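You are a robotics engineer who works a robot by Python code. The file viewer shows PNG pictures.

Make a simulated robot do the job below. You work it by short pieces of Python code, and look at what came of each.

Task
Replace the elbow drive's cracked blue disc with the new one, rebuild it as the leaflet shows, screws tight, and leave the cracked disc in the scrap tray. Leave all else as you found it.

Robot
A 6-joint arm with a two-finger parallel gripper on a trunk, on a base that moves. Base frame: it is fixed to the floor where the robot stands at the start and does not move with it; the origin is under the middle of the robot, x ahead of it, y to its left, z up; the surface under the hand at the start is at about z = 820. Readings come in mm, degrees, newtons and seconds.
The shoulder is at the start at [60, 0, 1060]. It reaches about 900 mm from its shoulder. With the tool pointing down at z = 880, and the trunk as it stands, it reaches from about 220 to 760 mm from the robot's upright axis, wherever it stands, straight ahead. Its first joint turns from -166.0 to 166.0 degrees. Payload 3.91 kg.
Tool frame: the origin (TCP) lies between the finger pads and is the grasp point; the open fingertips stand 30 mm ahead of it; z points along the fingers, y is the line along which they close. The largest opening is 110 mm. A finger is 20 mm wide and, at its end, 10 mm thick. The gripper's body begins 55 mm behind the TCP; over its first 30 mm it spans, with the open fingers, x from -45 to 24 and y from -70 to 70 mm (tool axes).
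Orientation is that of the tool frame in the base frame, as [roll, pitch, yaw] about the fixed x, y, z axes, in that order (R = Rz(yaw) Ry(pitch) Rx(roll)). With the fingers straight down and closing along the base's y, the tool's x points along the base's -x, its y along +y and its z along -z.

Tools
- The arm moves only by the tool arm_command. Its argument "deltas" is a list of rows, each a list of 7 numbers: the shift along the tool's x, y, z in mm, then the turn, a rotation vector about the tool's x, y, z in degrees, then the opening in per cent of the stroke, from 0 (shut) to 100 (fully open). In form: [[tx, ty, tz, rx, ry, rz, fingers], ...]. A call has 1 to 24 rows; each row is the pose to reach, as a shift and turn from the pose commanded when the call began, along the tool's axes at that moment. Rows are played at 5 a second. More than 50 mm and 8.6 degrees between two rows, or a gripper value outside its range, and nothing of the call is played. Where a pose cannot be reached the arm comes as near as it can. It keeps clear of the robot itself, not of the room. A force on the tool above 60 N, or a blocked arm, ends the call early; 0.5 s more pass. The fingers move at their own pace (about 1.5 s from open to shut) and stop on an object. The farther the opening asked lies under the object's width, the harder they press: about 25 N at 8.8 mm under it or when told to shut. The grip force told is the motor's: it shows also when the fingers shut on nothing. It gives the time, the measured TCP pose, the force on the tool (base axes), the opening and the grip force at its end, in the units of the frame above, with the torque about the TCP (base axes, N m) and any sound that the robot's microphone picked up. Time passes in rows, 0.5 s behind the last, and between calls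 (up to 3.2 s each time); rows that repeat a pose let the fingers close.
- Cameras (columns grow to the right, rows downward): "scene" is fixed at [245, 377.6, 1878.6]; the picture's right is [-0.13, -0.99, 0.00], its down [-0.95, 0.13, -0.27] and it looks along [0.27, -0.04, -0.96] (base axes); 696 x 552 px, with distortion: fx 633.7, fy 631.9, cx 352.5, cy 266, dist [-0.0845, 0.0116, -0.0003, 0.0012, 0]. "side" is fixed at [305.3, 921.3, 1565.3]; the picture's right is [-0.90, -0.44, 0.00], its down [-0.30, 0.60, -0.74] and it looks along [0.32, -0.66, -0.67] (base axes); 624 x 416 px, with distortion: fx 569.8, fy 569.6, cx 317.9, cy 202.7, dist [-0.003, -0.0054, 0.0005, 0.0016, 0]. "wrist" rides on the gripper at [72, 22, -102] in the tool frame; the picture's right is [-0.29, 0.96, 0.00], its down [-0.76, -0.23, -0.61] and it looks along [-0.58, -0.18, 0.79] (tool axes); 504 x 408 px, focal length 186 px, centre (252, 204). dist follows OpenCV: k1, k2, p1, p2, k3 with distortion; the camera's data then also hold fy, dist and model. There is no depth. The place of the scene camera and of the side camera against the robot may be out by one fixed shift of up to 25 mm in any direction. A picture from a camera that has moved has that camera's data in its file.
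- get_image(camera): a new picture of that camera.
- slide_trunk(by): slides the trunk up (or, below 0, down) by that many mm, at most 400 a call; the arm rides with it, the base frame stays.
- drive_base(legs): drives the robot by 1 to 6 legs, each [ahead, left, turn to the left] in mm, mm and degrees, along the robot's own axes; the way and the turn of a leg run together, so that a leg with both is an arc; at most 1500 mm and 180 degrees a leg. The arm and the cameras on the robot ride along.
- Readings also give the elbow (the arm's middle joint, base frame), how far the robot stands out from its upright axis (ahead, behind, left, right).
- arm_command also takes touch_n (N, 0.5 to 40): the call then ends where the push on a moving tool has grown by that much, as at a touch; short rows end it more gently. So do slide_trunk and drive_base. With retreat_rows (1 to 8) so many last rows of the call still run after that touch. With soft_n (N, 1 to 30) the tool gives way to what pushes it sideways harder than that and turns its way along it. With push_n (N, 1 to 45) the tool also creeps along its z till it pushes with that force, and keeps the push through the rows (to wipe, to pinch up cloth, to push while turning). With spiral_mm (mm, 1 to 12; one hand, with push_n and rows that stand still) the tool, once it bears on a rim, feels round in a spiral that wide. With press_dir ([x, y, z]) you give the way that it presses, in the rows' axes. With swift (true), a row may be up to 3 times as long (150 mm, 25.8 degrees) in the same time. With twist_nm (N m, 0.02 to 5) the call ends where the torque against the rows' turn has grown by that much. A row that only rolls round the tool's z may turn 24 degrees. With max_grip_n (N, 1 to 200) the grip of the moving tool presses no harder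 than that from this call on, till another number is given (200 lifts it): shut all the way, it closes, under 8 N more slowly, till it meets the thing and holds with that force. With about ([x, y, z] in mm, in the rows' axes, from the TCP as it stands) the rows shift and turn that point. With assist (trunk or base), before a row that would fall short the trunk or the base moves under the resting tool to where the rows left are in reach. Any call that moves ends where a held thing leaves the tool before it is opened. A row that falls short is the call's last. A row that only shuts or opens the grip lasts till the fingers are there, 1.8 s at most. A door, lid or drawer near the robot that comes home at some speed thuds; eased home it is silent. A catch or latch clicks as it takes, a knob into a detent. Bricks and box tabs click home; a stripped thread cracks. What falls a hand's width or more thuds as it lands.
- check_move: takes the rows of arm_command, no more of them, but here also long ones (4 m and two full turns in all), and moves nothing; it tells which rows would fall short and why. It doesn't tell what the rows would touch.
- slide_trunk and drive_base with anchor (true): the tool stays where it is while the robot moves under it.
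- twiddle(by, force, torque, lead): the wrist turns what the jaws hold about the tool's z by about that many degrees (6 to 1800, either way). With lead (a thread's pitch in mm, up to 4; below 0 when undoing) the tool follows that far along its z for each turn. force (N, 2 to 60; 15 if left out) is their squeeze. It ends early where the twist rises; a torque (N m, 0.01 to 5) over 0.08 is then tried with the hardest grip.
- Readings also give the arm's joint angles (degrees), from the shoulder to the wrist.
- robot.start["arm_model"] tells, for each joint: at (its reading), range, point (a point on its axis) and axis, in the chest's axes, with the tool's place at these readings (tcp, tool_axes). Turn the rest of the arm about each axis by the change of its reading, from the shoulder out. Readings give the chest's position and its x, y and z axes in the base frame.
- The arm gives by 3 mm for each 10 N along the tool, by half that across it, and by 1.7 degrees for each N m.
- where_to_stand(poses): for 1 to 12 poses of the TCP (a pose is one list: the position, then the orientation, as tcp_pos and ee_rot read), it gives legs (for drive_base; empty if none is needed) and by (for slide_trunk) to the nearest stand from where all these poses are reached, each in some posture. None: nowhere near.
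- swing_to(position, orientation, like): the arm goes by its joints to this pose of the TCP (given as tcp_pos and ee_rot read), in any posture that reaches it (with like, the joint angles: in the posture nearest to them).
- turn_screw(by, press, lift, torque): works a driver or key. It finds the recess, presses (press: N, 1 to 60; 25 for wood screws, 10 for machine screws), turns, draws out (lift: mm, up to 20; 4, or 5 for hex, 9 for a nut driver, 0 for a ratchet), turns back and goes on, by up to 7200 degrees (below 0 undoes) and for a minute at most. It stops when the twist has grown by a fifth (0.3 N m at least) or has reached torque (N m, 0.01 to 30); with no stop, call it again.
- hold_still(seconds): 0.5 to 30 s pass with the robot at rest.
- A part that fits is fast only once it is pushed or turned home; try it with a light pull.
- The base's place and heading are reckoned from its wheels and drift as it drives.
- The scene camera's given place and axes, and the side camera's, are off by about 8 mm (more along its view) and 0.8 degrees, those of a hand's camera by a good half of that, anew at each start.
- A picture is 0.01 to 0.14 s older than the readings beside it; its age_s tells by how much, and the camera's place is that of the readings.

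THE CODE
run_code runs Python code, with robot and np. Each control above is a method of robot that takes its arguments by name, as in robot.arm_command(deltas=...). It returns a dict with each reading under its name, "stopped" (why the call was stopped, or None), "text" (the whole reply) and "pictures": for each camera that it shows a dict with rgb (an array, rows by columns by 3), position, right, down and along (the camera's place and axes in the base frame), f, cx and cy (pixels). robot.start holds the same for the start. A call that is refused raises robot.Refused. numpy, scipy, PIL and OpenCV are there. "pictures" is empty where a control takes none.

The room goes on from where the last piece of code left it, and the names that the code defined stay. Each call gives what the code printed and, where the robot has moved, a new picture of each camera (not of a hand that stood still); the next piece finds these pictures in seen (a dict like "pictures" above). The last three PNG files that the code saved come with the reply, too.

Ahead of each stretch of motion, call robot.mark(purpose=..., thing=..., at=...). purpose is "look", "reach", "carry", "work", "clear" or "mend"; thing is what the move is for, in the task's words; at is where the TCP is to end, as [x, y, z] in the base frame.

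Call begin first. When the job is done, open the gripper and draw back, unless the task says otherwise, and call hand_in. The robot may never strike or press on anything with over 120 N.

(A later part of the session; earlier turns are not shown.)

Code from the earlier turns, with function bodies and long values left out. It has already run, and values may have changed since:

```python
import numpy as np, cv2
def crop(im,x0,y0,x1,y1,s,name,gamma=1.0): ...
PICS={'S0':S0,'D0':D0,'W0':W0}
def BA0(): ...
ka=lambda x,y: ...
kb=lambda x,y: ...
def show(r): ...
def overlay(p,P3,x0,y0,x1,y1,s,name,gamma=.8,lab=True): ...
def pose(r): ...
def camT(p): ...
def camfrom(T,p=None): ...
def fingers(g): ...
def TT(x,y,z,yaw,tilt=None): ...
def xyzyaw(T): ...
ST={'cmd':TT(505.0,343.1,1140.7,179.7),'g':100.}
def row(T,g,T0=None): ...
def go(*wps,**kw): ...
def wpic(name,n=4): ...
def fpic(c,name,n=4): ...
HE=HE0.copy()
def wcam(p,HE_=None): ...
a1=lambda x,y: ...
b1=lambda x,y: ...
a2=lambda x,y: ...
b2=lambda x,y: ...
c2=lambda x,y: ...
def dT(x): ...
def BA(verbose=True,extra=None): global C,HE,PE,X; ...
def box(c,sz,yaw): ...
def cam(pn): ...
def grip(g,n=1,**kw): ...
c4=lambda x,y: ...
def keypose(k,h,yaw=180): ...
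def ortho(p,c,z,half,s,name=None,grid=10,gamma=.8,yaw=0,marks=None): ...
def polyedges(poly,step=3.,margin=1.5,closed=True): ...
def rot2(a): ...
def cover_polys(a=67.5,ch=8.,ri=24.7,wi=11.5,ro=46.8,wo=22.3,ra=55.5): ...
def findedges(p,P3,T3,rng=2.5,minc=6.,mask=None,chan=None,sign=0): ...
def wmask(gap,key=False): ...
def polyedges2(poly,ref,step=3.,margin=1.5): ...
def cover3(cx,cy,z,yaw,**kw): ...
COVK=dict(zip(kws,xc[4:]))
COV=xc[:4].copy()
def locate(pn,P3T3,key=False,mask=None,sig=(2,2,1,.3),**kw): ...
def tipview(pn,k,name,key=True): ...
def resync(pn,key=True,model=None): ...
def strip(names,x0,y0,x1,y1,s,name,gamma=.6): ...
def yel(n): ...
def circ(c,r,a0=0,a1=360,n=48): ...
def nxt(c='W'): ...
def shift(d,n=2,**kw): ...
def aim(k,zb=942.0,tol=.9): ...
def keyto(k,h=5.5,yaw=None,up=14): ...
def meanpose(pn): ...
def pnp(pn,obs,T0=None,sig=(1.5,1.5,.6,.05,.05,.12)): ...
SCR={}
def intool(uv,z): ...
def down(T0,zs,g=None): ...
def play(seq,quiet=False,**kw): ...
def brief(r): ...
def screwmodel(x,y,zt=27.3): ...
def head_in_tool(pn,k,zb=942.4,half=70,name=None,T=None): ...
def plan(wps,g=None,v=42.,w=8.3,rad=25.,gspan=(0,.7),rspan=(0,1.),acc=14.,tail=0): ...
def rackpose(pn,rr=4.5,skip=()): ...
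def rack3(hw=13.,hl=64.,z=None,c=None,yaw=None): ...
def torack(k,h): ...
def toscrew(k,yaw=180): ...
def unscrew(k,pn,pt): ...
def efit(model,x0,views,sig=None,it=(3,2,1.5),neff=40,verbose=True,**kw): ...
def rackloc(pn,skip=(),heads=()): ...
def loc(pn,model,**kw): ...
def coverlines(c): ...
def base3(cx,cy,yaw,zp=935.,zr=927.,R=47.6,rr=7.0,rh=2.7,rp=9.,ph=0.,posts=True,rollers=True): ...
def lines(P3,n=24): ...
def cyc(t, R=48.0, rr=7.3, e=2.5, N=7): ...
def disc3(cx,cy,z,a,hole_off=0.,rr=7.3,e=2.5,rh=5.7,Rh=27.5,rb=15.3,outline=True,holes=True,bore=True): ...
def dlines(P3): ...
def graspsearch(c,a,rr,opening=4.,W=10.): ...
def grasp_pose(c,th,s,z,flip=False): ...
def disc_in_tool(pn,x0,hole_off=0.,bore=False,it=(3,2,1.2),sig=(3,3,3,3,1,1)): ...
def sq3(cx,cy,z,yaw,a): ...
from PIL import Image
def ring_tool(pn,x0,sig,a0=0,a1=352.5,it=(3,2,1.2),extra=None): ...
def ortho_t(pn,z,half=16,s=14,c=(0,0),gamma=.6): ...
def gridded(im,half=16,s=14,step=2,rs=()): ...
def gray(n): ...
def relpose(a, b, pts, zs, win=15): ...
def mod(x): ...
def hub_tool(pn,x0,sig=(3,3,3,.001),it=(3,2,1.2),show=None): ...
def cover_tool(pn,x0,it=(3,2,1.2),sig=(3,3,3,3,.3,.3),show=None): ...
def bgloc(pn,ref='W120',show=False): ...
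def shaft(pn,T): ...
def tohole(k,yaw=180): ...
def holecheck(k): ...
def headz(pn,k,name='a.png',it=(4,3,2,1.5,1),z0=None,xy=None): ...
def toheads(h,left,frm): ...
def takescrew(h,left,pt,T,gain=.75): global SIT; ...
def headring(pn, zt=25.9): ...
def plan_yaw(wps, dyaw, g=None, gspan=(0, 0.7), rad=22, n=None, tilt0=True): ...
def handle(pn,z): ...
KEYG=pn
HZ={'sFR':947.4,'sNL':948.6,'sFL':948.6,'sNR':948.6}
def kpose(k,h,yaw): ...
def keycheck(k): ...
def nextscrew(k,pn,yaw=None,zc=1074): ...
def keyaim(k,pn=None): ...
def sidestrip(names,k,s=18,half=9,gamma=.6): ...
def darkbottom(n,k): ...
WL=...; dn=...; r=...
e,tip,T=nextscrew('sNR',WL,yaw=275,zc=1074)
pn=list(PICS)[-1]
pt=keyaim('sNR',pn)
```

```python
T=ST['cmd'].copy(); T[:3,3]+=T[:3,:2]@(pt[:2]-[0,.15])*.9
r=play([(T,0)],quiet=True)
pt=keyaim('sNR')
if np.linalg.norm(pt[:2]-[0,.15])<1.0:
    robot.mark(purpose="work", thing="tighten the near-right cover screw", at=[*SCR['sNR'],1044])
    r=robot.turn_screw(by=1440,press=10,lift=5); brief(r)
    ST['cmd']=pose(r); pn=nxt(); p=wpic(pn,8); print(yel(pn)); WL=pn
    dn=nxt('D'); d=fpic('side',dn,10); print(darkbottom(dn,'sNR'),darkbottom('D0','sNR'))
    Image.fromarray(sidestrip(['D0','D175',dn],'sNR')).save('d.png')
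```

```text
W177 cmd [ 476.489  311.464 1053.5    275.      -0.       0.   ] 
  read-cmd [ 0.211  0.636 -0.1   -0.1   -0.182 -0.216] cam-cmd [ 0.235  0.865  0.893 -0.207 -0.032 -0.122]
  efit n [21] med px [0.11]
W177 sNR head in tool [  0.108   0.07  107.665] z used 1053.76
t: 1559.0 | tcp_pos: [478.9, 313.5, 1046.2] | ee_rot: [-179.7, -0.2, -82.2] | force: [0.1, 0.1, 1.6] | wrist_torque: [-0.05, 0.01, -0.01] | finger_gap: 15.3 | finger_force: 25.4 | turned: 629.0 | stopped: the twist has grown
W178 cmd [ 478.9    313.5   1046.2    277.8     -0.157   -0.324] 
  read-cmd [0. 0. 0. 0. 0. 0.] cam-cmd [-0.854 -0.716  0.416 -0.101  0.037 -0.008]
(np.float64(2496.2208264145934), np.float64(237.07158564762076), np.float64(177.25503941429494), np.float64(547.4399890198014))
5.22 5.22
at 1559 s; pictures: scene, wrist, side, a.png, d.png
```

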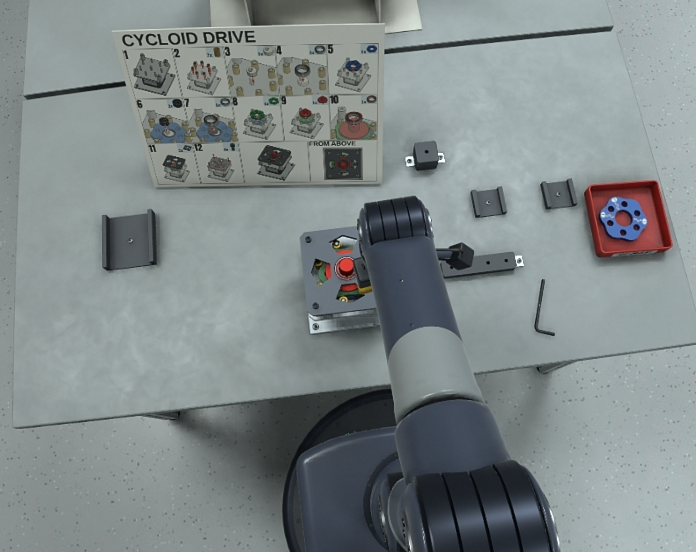

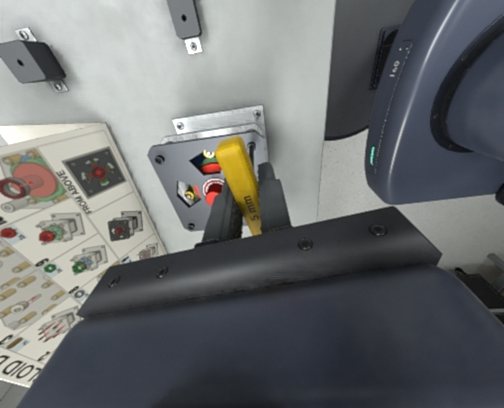

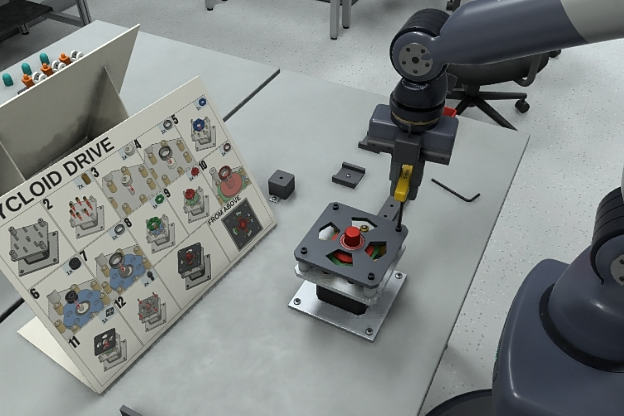

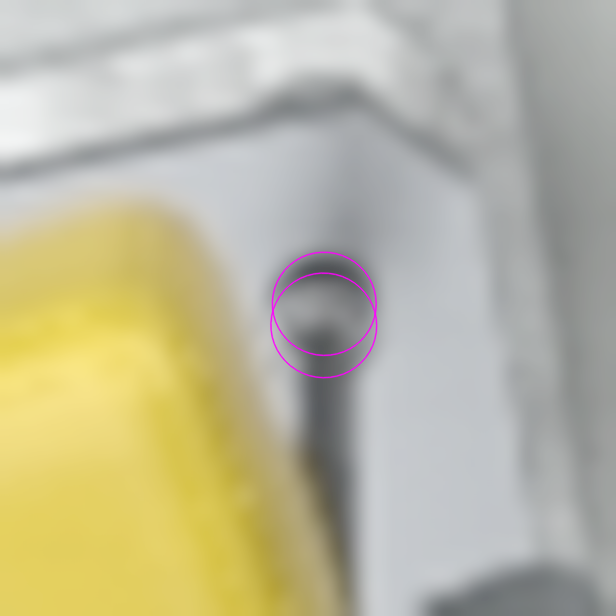

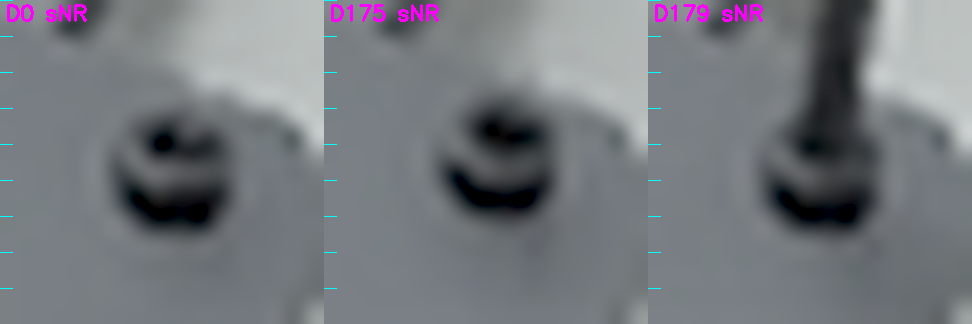

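```python
Tm=meanpose(WL); pt=head_in_tool(WL,'sNR',zb=942.1,T=Tm); Tm[:2,3]=(Tm[:2,3]+(SCR['sNR']-(Tm[:3,:3]@pt)[:2]))/2; ST['cmd']=Tm; ST['g']=0; c=Tm
robot.mark(purpose="carry", thing="hex key back into its block", at=[754.2,191.6,921.5])
Tk=TT(754.2,191.6,964,269.4); b=Tk.copy(); b[2,3]=976
seq=plan([TT(c[0,3],c[1,3],1070,0),TT(640,232,1066,0),TT(754.2,191.6,1025,0),b],rad=14,acc=8,rspan=(.05,.9))+down(Tk,[969,965.5,964])
r=play(seq)
pn=nxt(); p=wpic(pn,8); KH=pn
strip([pn,'W16',KEYG],215,90,295,190,6,'w.png',gamma=.6)
```

```text
efit n [21] med px [0.15]
W178 sNR head in tool [  0.087   0.689 101.807] z used 1046.41
t: 1562.8 | tcp_pos: [755.4, 192.3, 962.6] | ee_rot: [-179.9, 0.0, -90.7] | force: [-0.4, -0.6, -1.1] | wrist_torque: [-0.01, 0.01, -0.01] | finger_gap: 15.3 | finger_force: 25.1
W180 cmd [754.2 191.6 964.  269.4   0.    0. ] 
  read-cmd [ 1.2    0.7   -1.4   -0.1   -0.001 -0.1  ] cam-cmd [ 0.048 -1.388 -1.819 -0.157 -0.051 -0.112]
at 1563 s; pictures: scene, wrist, side, w.png
```

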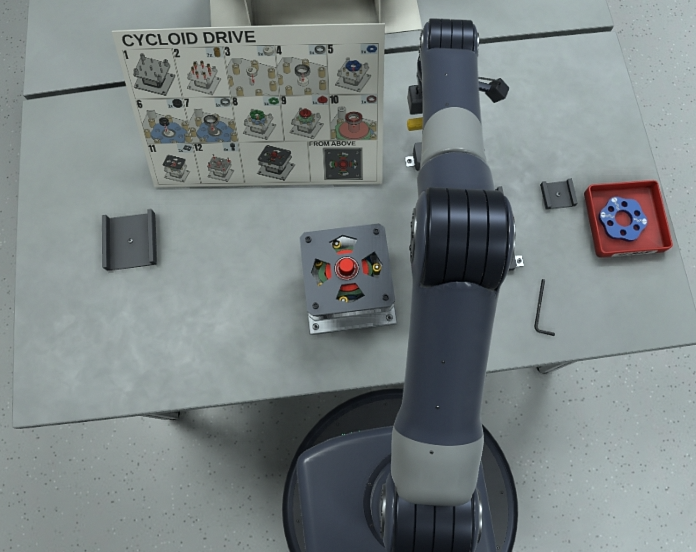

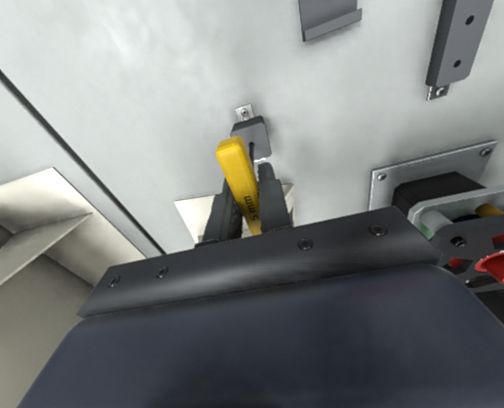

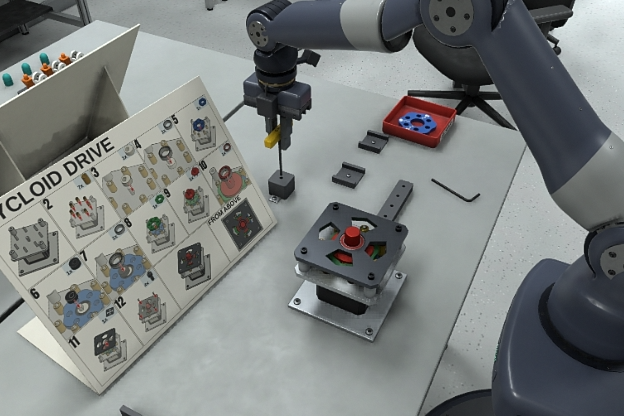

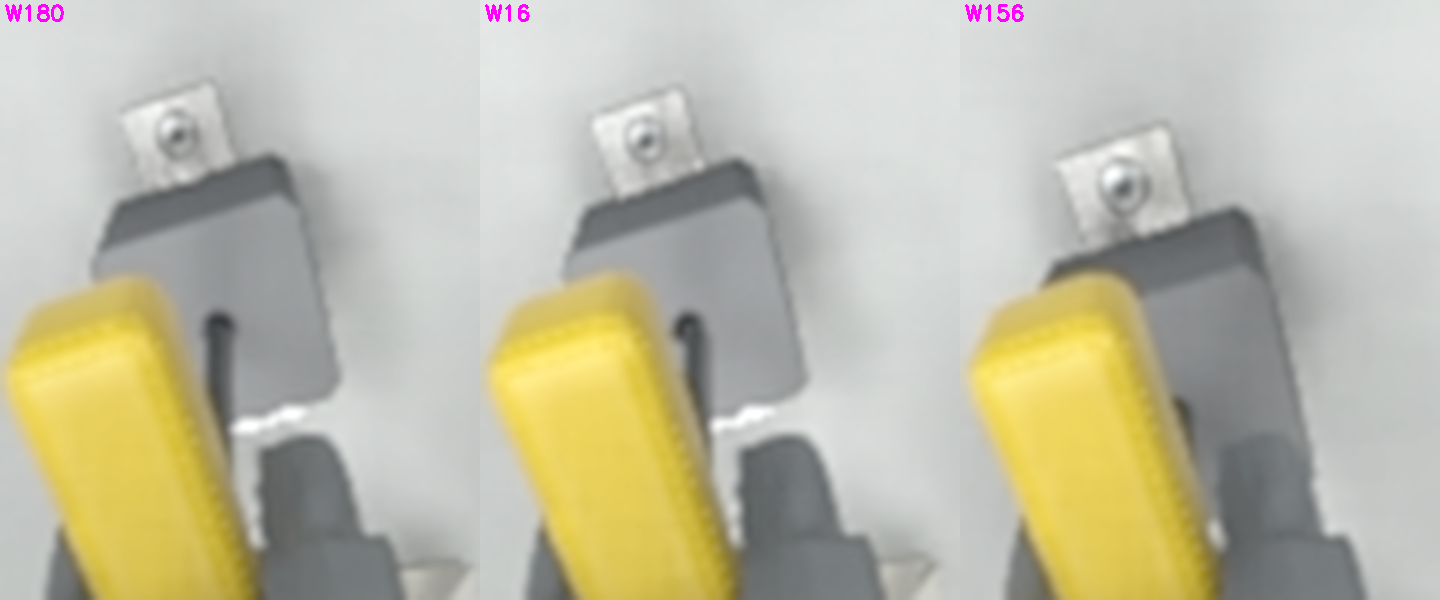

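```python
def block_tool(pn,z,x0=(0,0,0,18.),sig=(3,3,2,2)):
    p=PICS[pn]; hc=camfrom(HE,p); m=wmask(p['gap'],True)
    def model(x):
        t=np.linspace(-.75,.75,15)*x[3]; a=x[3]
        P=np.vstack([np.c_[np.full(15,a),t],np.c_[t,np.full(15,a)],np.c_[np.full(15,-a),t],np.c_[t,np.full(15,-a)]]); Tn=np.vstack([np.tile([0,1.],(15,1)),np.tile([1.,0],(15,1))]*2)
        return np.c_[P@rot2(x[2]).T+x[:2],np.full(60,z)],np.c_[Tn@rot2(x[2]).T,np.zeros(60)]
    x=efit(model,x0,[(hc,m)],sig=sig,it=(3,2,1.2)); print(pn,x); return x
for n in(KH,'W16',KEYG,'W18'):
    z=meanpose(n)[2,3]-855.5; block_tool(n,z)
print(intool((251.2,144.3),meanpose(KH)[2,3]-855.5))
Image.fromarray(np.hstack([gridded(ortho_t(n,meanpose(n)[2,3]-855.5,half=24,s=10),half=24,s=10,rs=[3.2]) for n in(KH,'W16',KEYG)])).save('w.png')
d=fpic('side',nxt('D'),10); crop(d['rgb'],262,150,302,200,16,'d.png',gamma=.6)
```

```text
efit n [24] med px [0.18]
W180 [-0.269  0.47  -1.342 19.752]
  efit n [26] med px [0.21]
W16 [-1.404 -1.886 -1.204 19.713]
  efit n [15] med px [0.07]
W156 [ 1.128  1.116  0.764 18.998]
  efit n [12] med px [0.08]
W18 [ 1.758  0.476  0.547 19.026]
[ -0.133   0.656 106.89 ]
at 1563 s; pictures: w.png, d.png
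```

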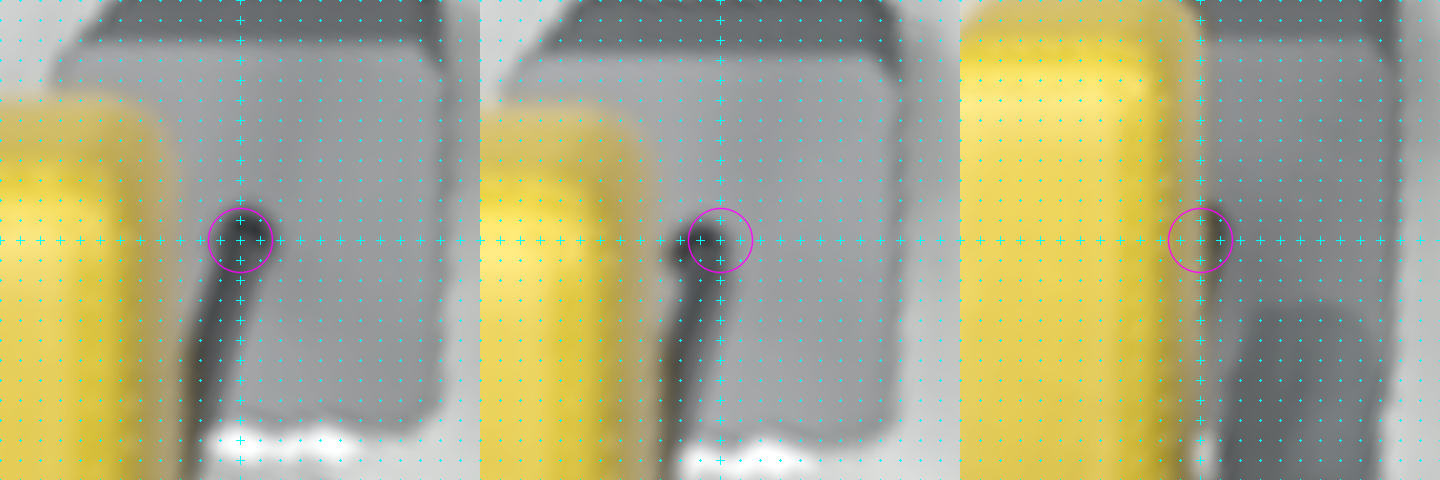

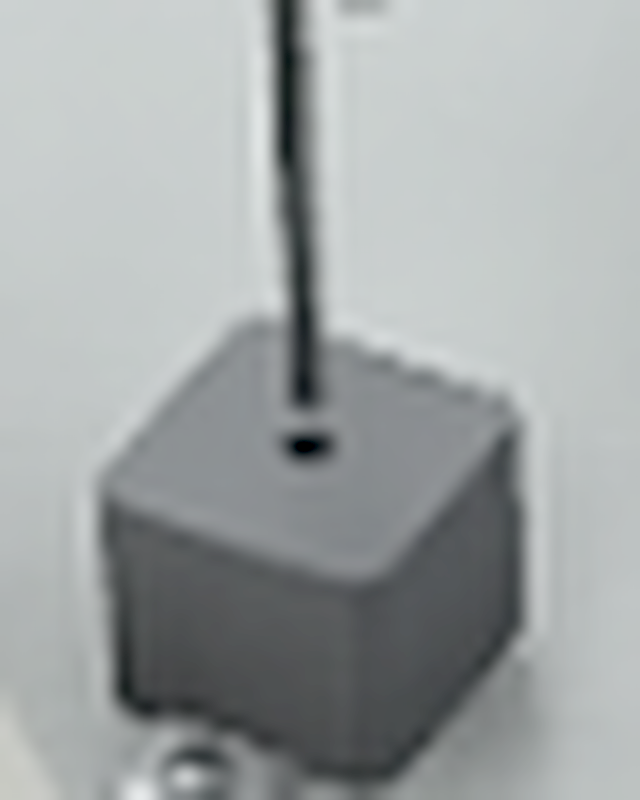

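```python
T=ST['cmd'].copy()
r=play(down(T,[961,958.5,956.5,954.5,952,948,943.5,939,934.5,930,926.5,924,922.5,921.5,920.5]),touch_n=5)
pn=nxt(); p=wpic(pn,6)
strip([pn,KEYG],200,100,300,240,5,'w.png',gamma=.7)
```

```text
t: 1566.0 | tcp_pos: [755.1, 191.5, 921.2] | ee_rot: [-179.9, 0.0, -90.7] | force: [-0.6, -0.9, 4.6] | wrist_torque: [-0.05, 0.05, -0.01] | finger_gap: 15.3 | finger_force: 25.1
W182 cmd [754.2 191.6 920.5 269.4   0.    0. ] 
  read-cmd [ 0.9   -0.1    0.7   -0.1   -0.001 -0.1  ] cam-cmd [-0.551  0.483  0.008 -0.202 -0.001 -0.024]
at 1566 s; pictures: scene, wrist, side, w.png
```

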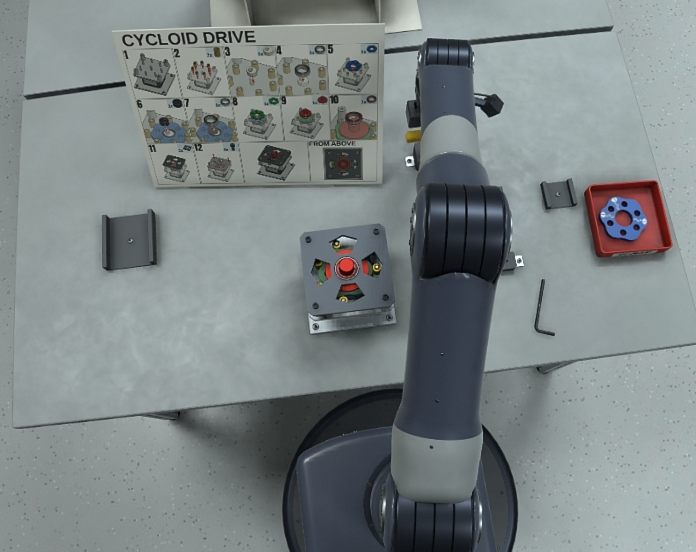

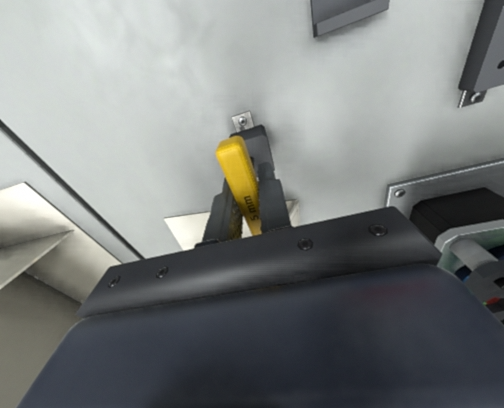

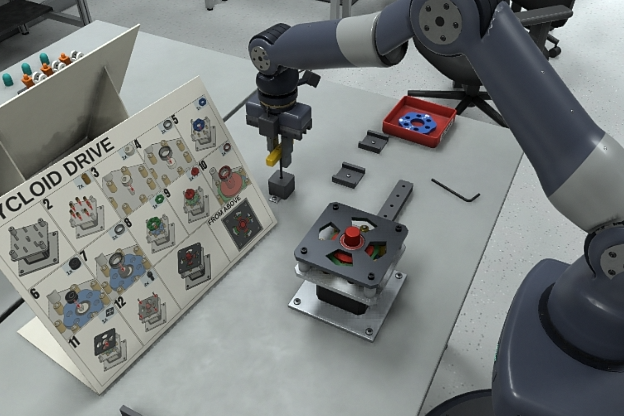

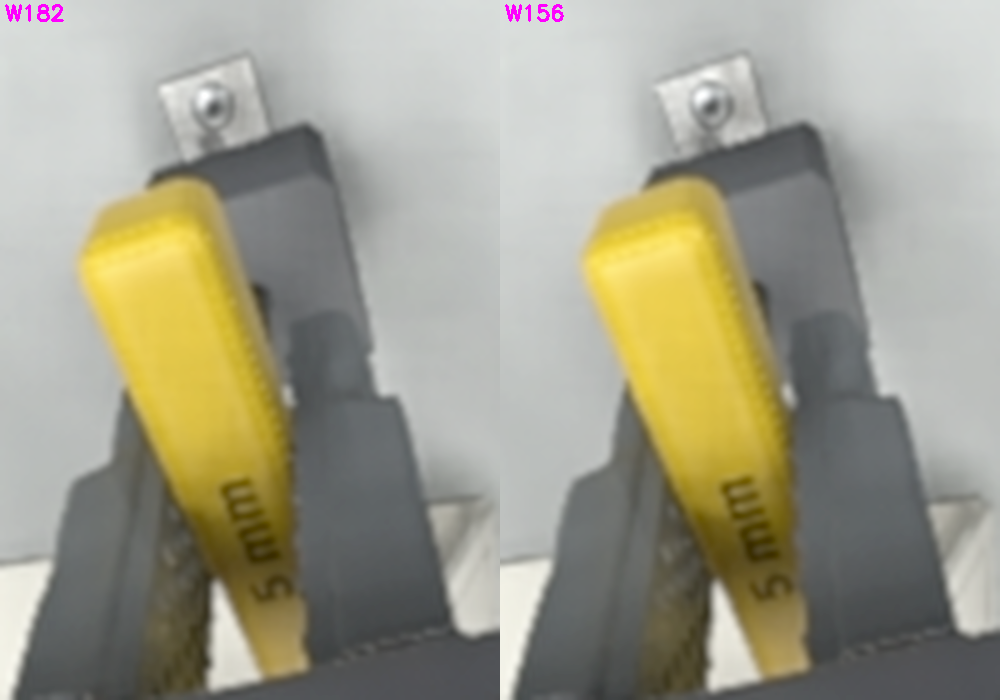

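```python
robot.mark(purpose="clear", thing="hex key", at=[540,140,1110])
r=grip(30,quiet=True); print(r['finger_gap'])
c=ST['cmd']
r=go(TT(c[0,3],c[1,3],1020,0),TT(540,140,1110,269.4),rad=35,acc=9,g=100,gspan=(.2,.8))
sn=nxt('S'); dn=nxt('D'); s=fpic('scene',sn,10); d=fpic('side',dn,10)
up=lambda a,f:cv2.resize(a,None,fx=f,fy=f,interpolation=cv2.INTER_LANCZOS4)
Image.fromarray(np.vstack([up(PICS[n]['rgb'][110:350,60:696],2) for n in('S0',sn)])).save('s.png')
Image.fromarray(np.hstack([up(PICS[n]['rgb'][120:350,250:430],4) for n in('D0',dn)])).save('d.png')
Image.fromarray(np.vstack([np.hstack([sidestrip([n],k) for k in('sFR','sNL','sFL','sNR')]) for n in('D0',dn)])).save('w.png')
for k in SCR: print(k,darkbottom('D0',k),darkbottom(dn,k))
```

```text
33.6
t: 1570.5 | tcp_pos: [539.6, 139.1, 1110.0] | ee_rot: [180.0, -0.1, -90.6] | force: [0.3, 0.2, 0.4] | wrist_torque: [0.04, 0.01, -0.01] | finger_gap: 110.1 | finger_force: 0.1
sFR 4.59 4.59
sFL 5.1 5.1
sNL 5.86 5.86
sNR 5.22 5.22
at 1570 s; pictures: scene, wrist, side, s.png, d.png, w.png
```

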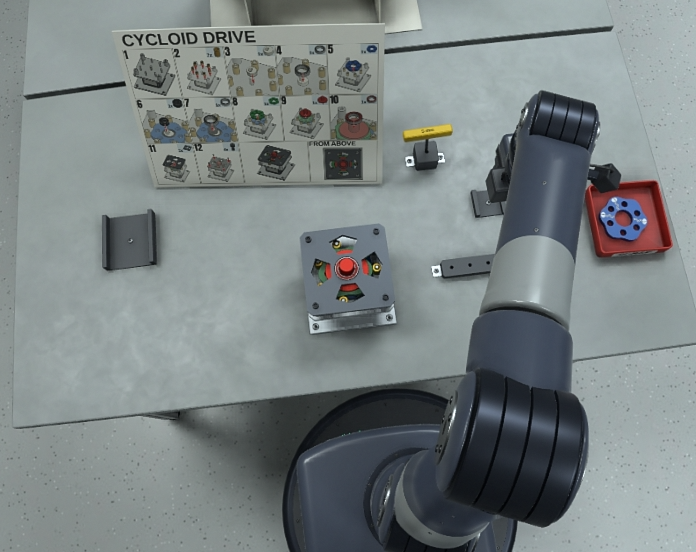

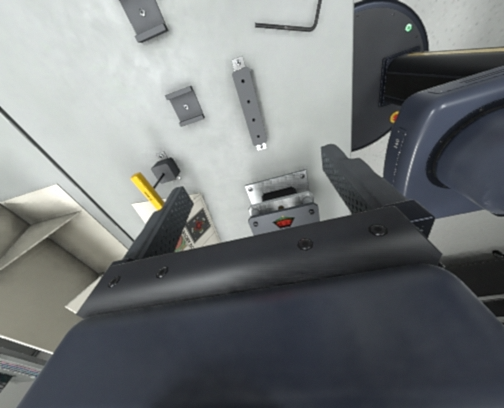

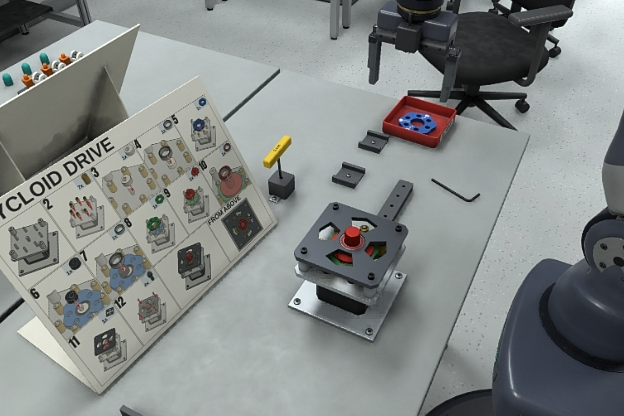

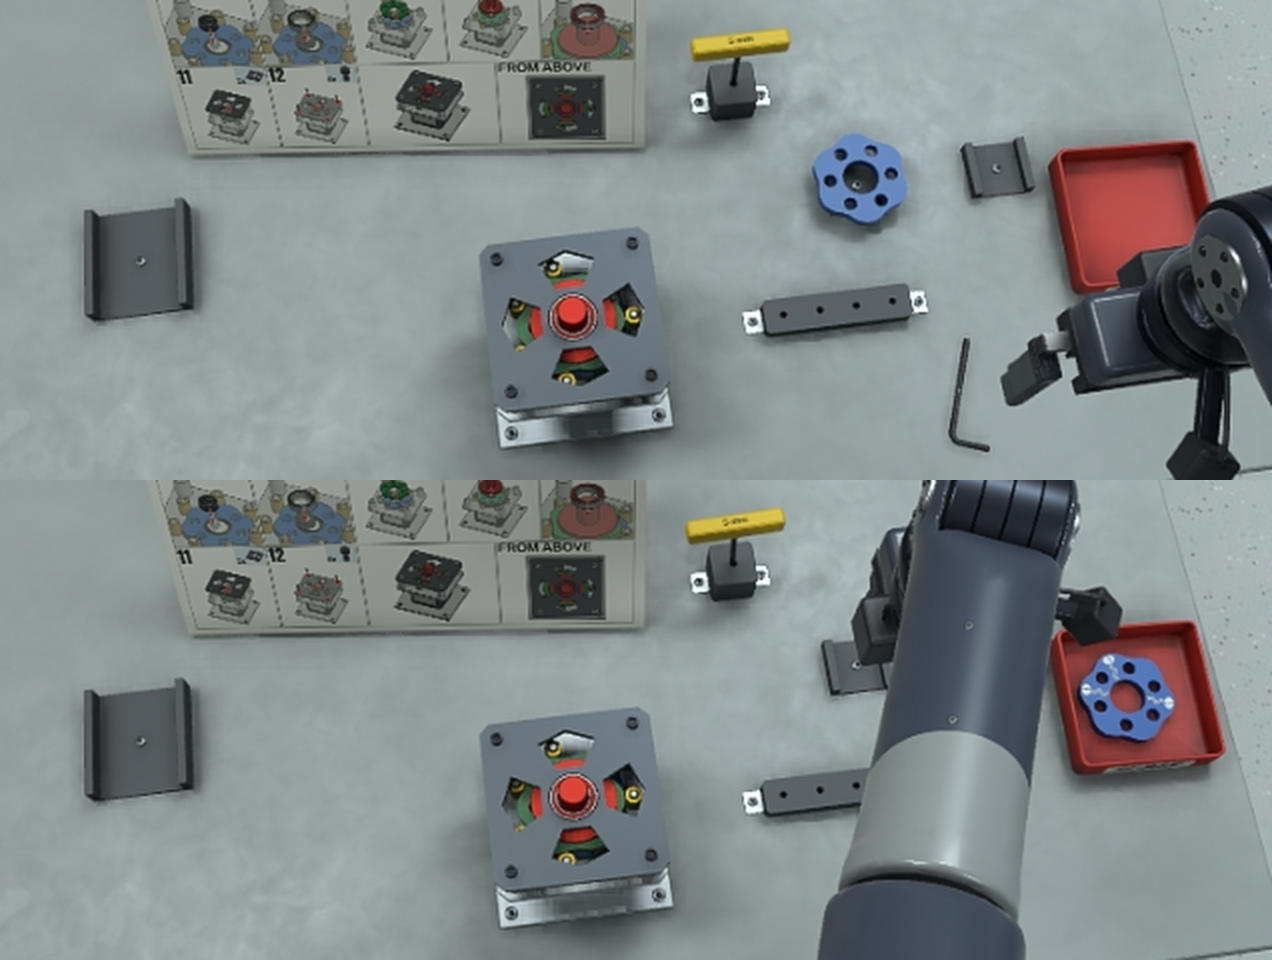

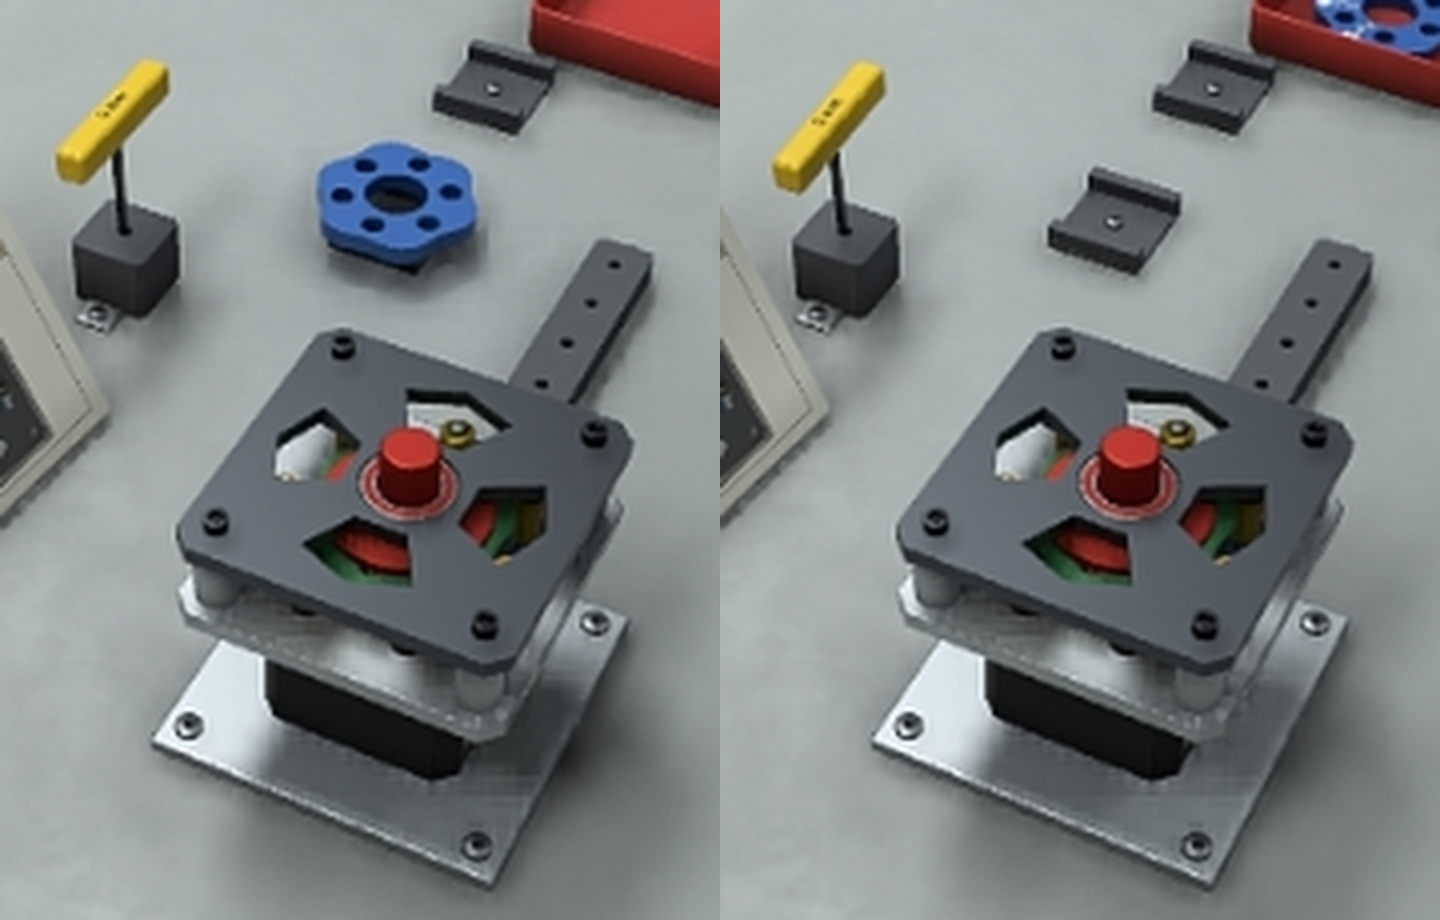

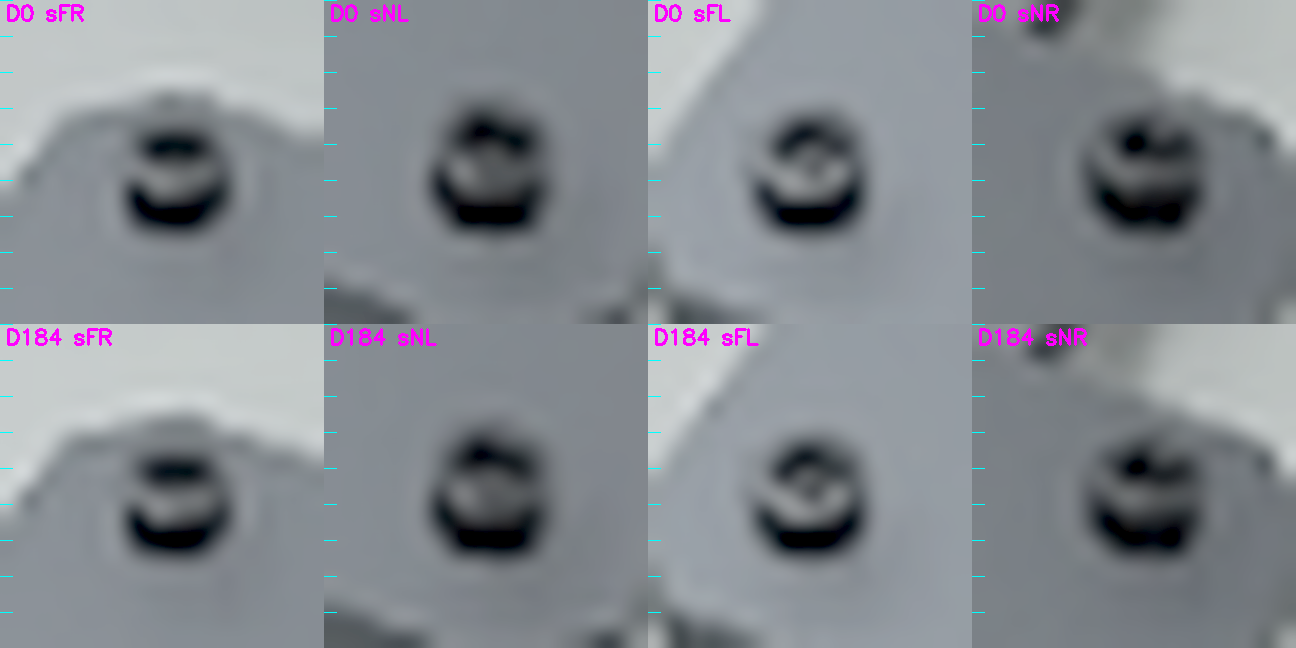

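Request:
hand_in()

```text
Handed in.
```

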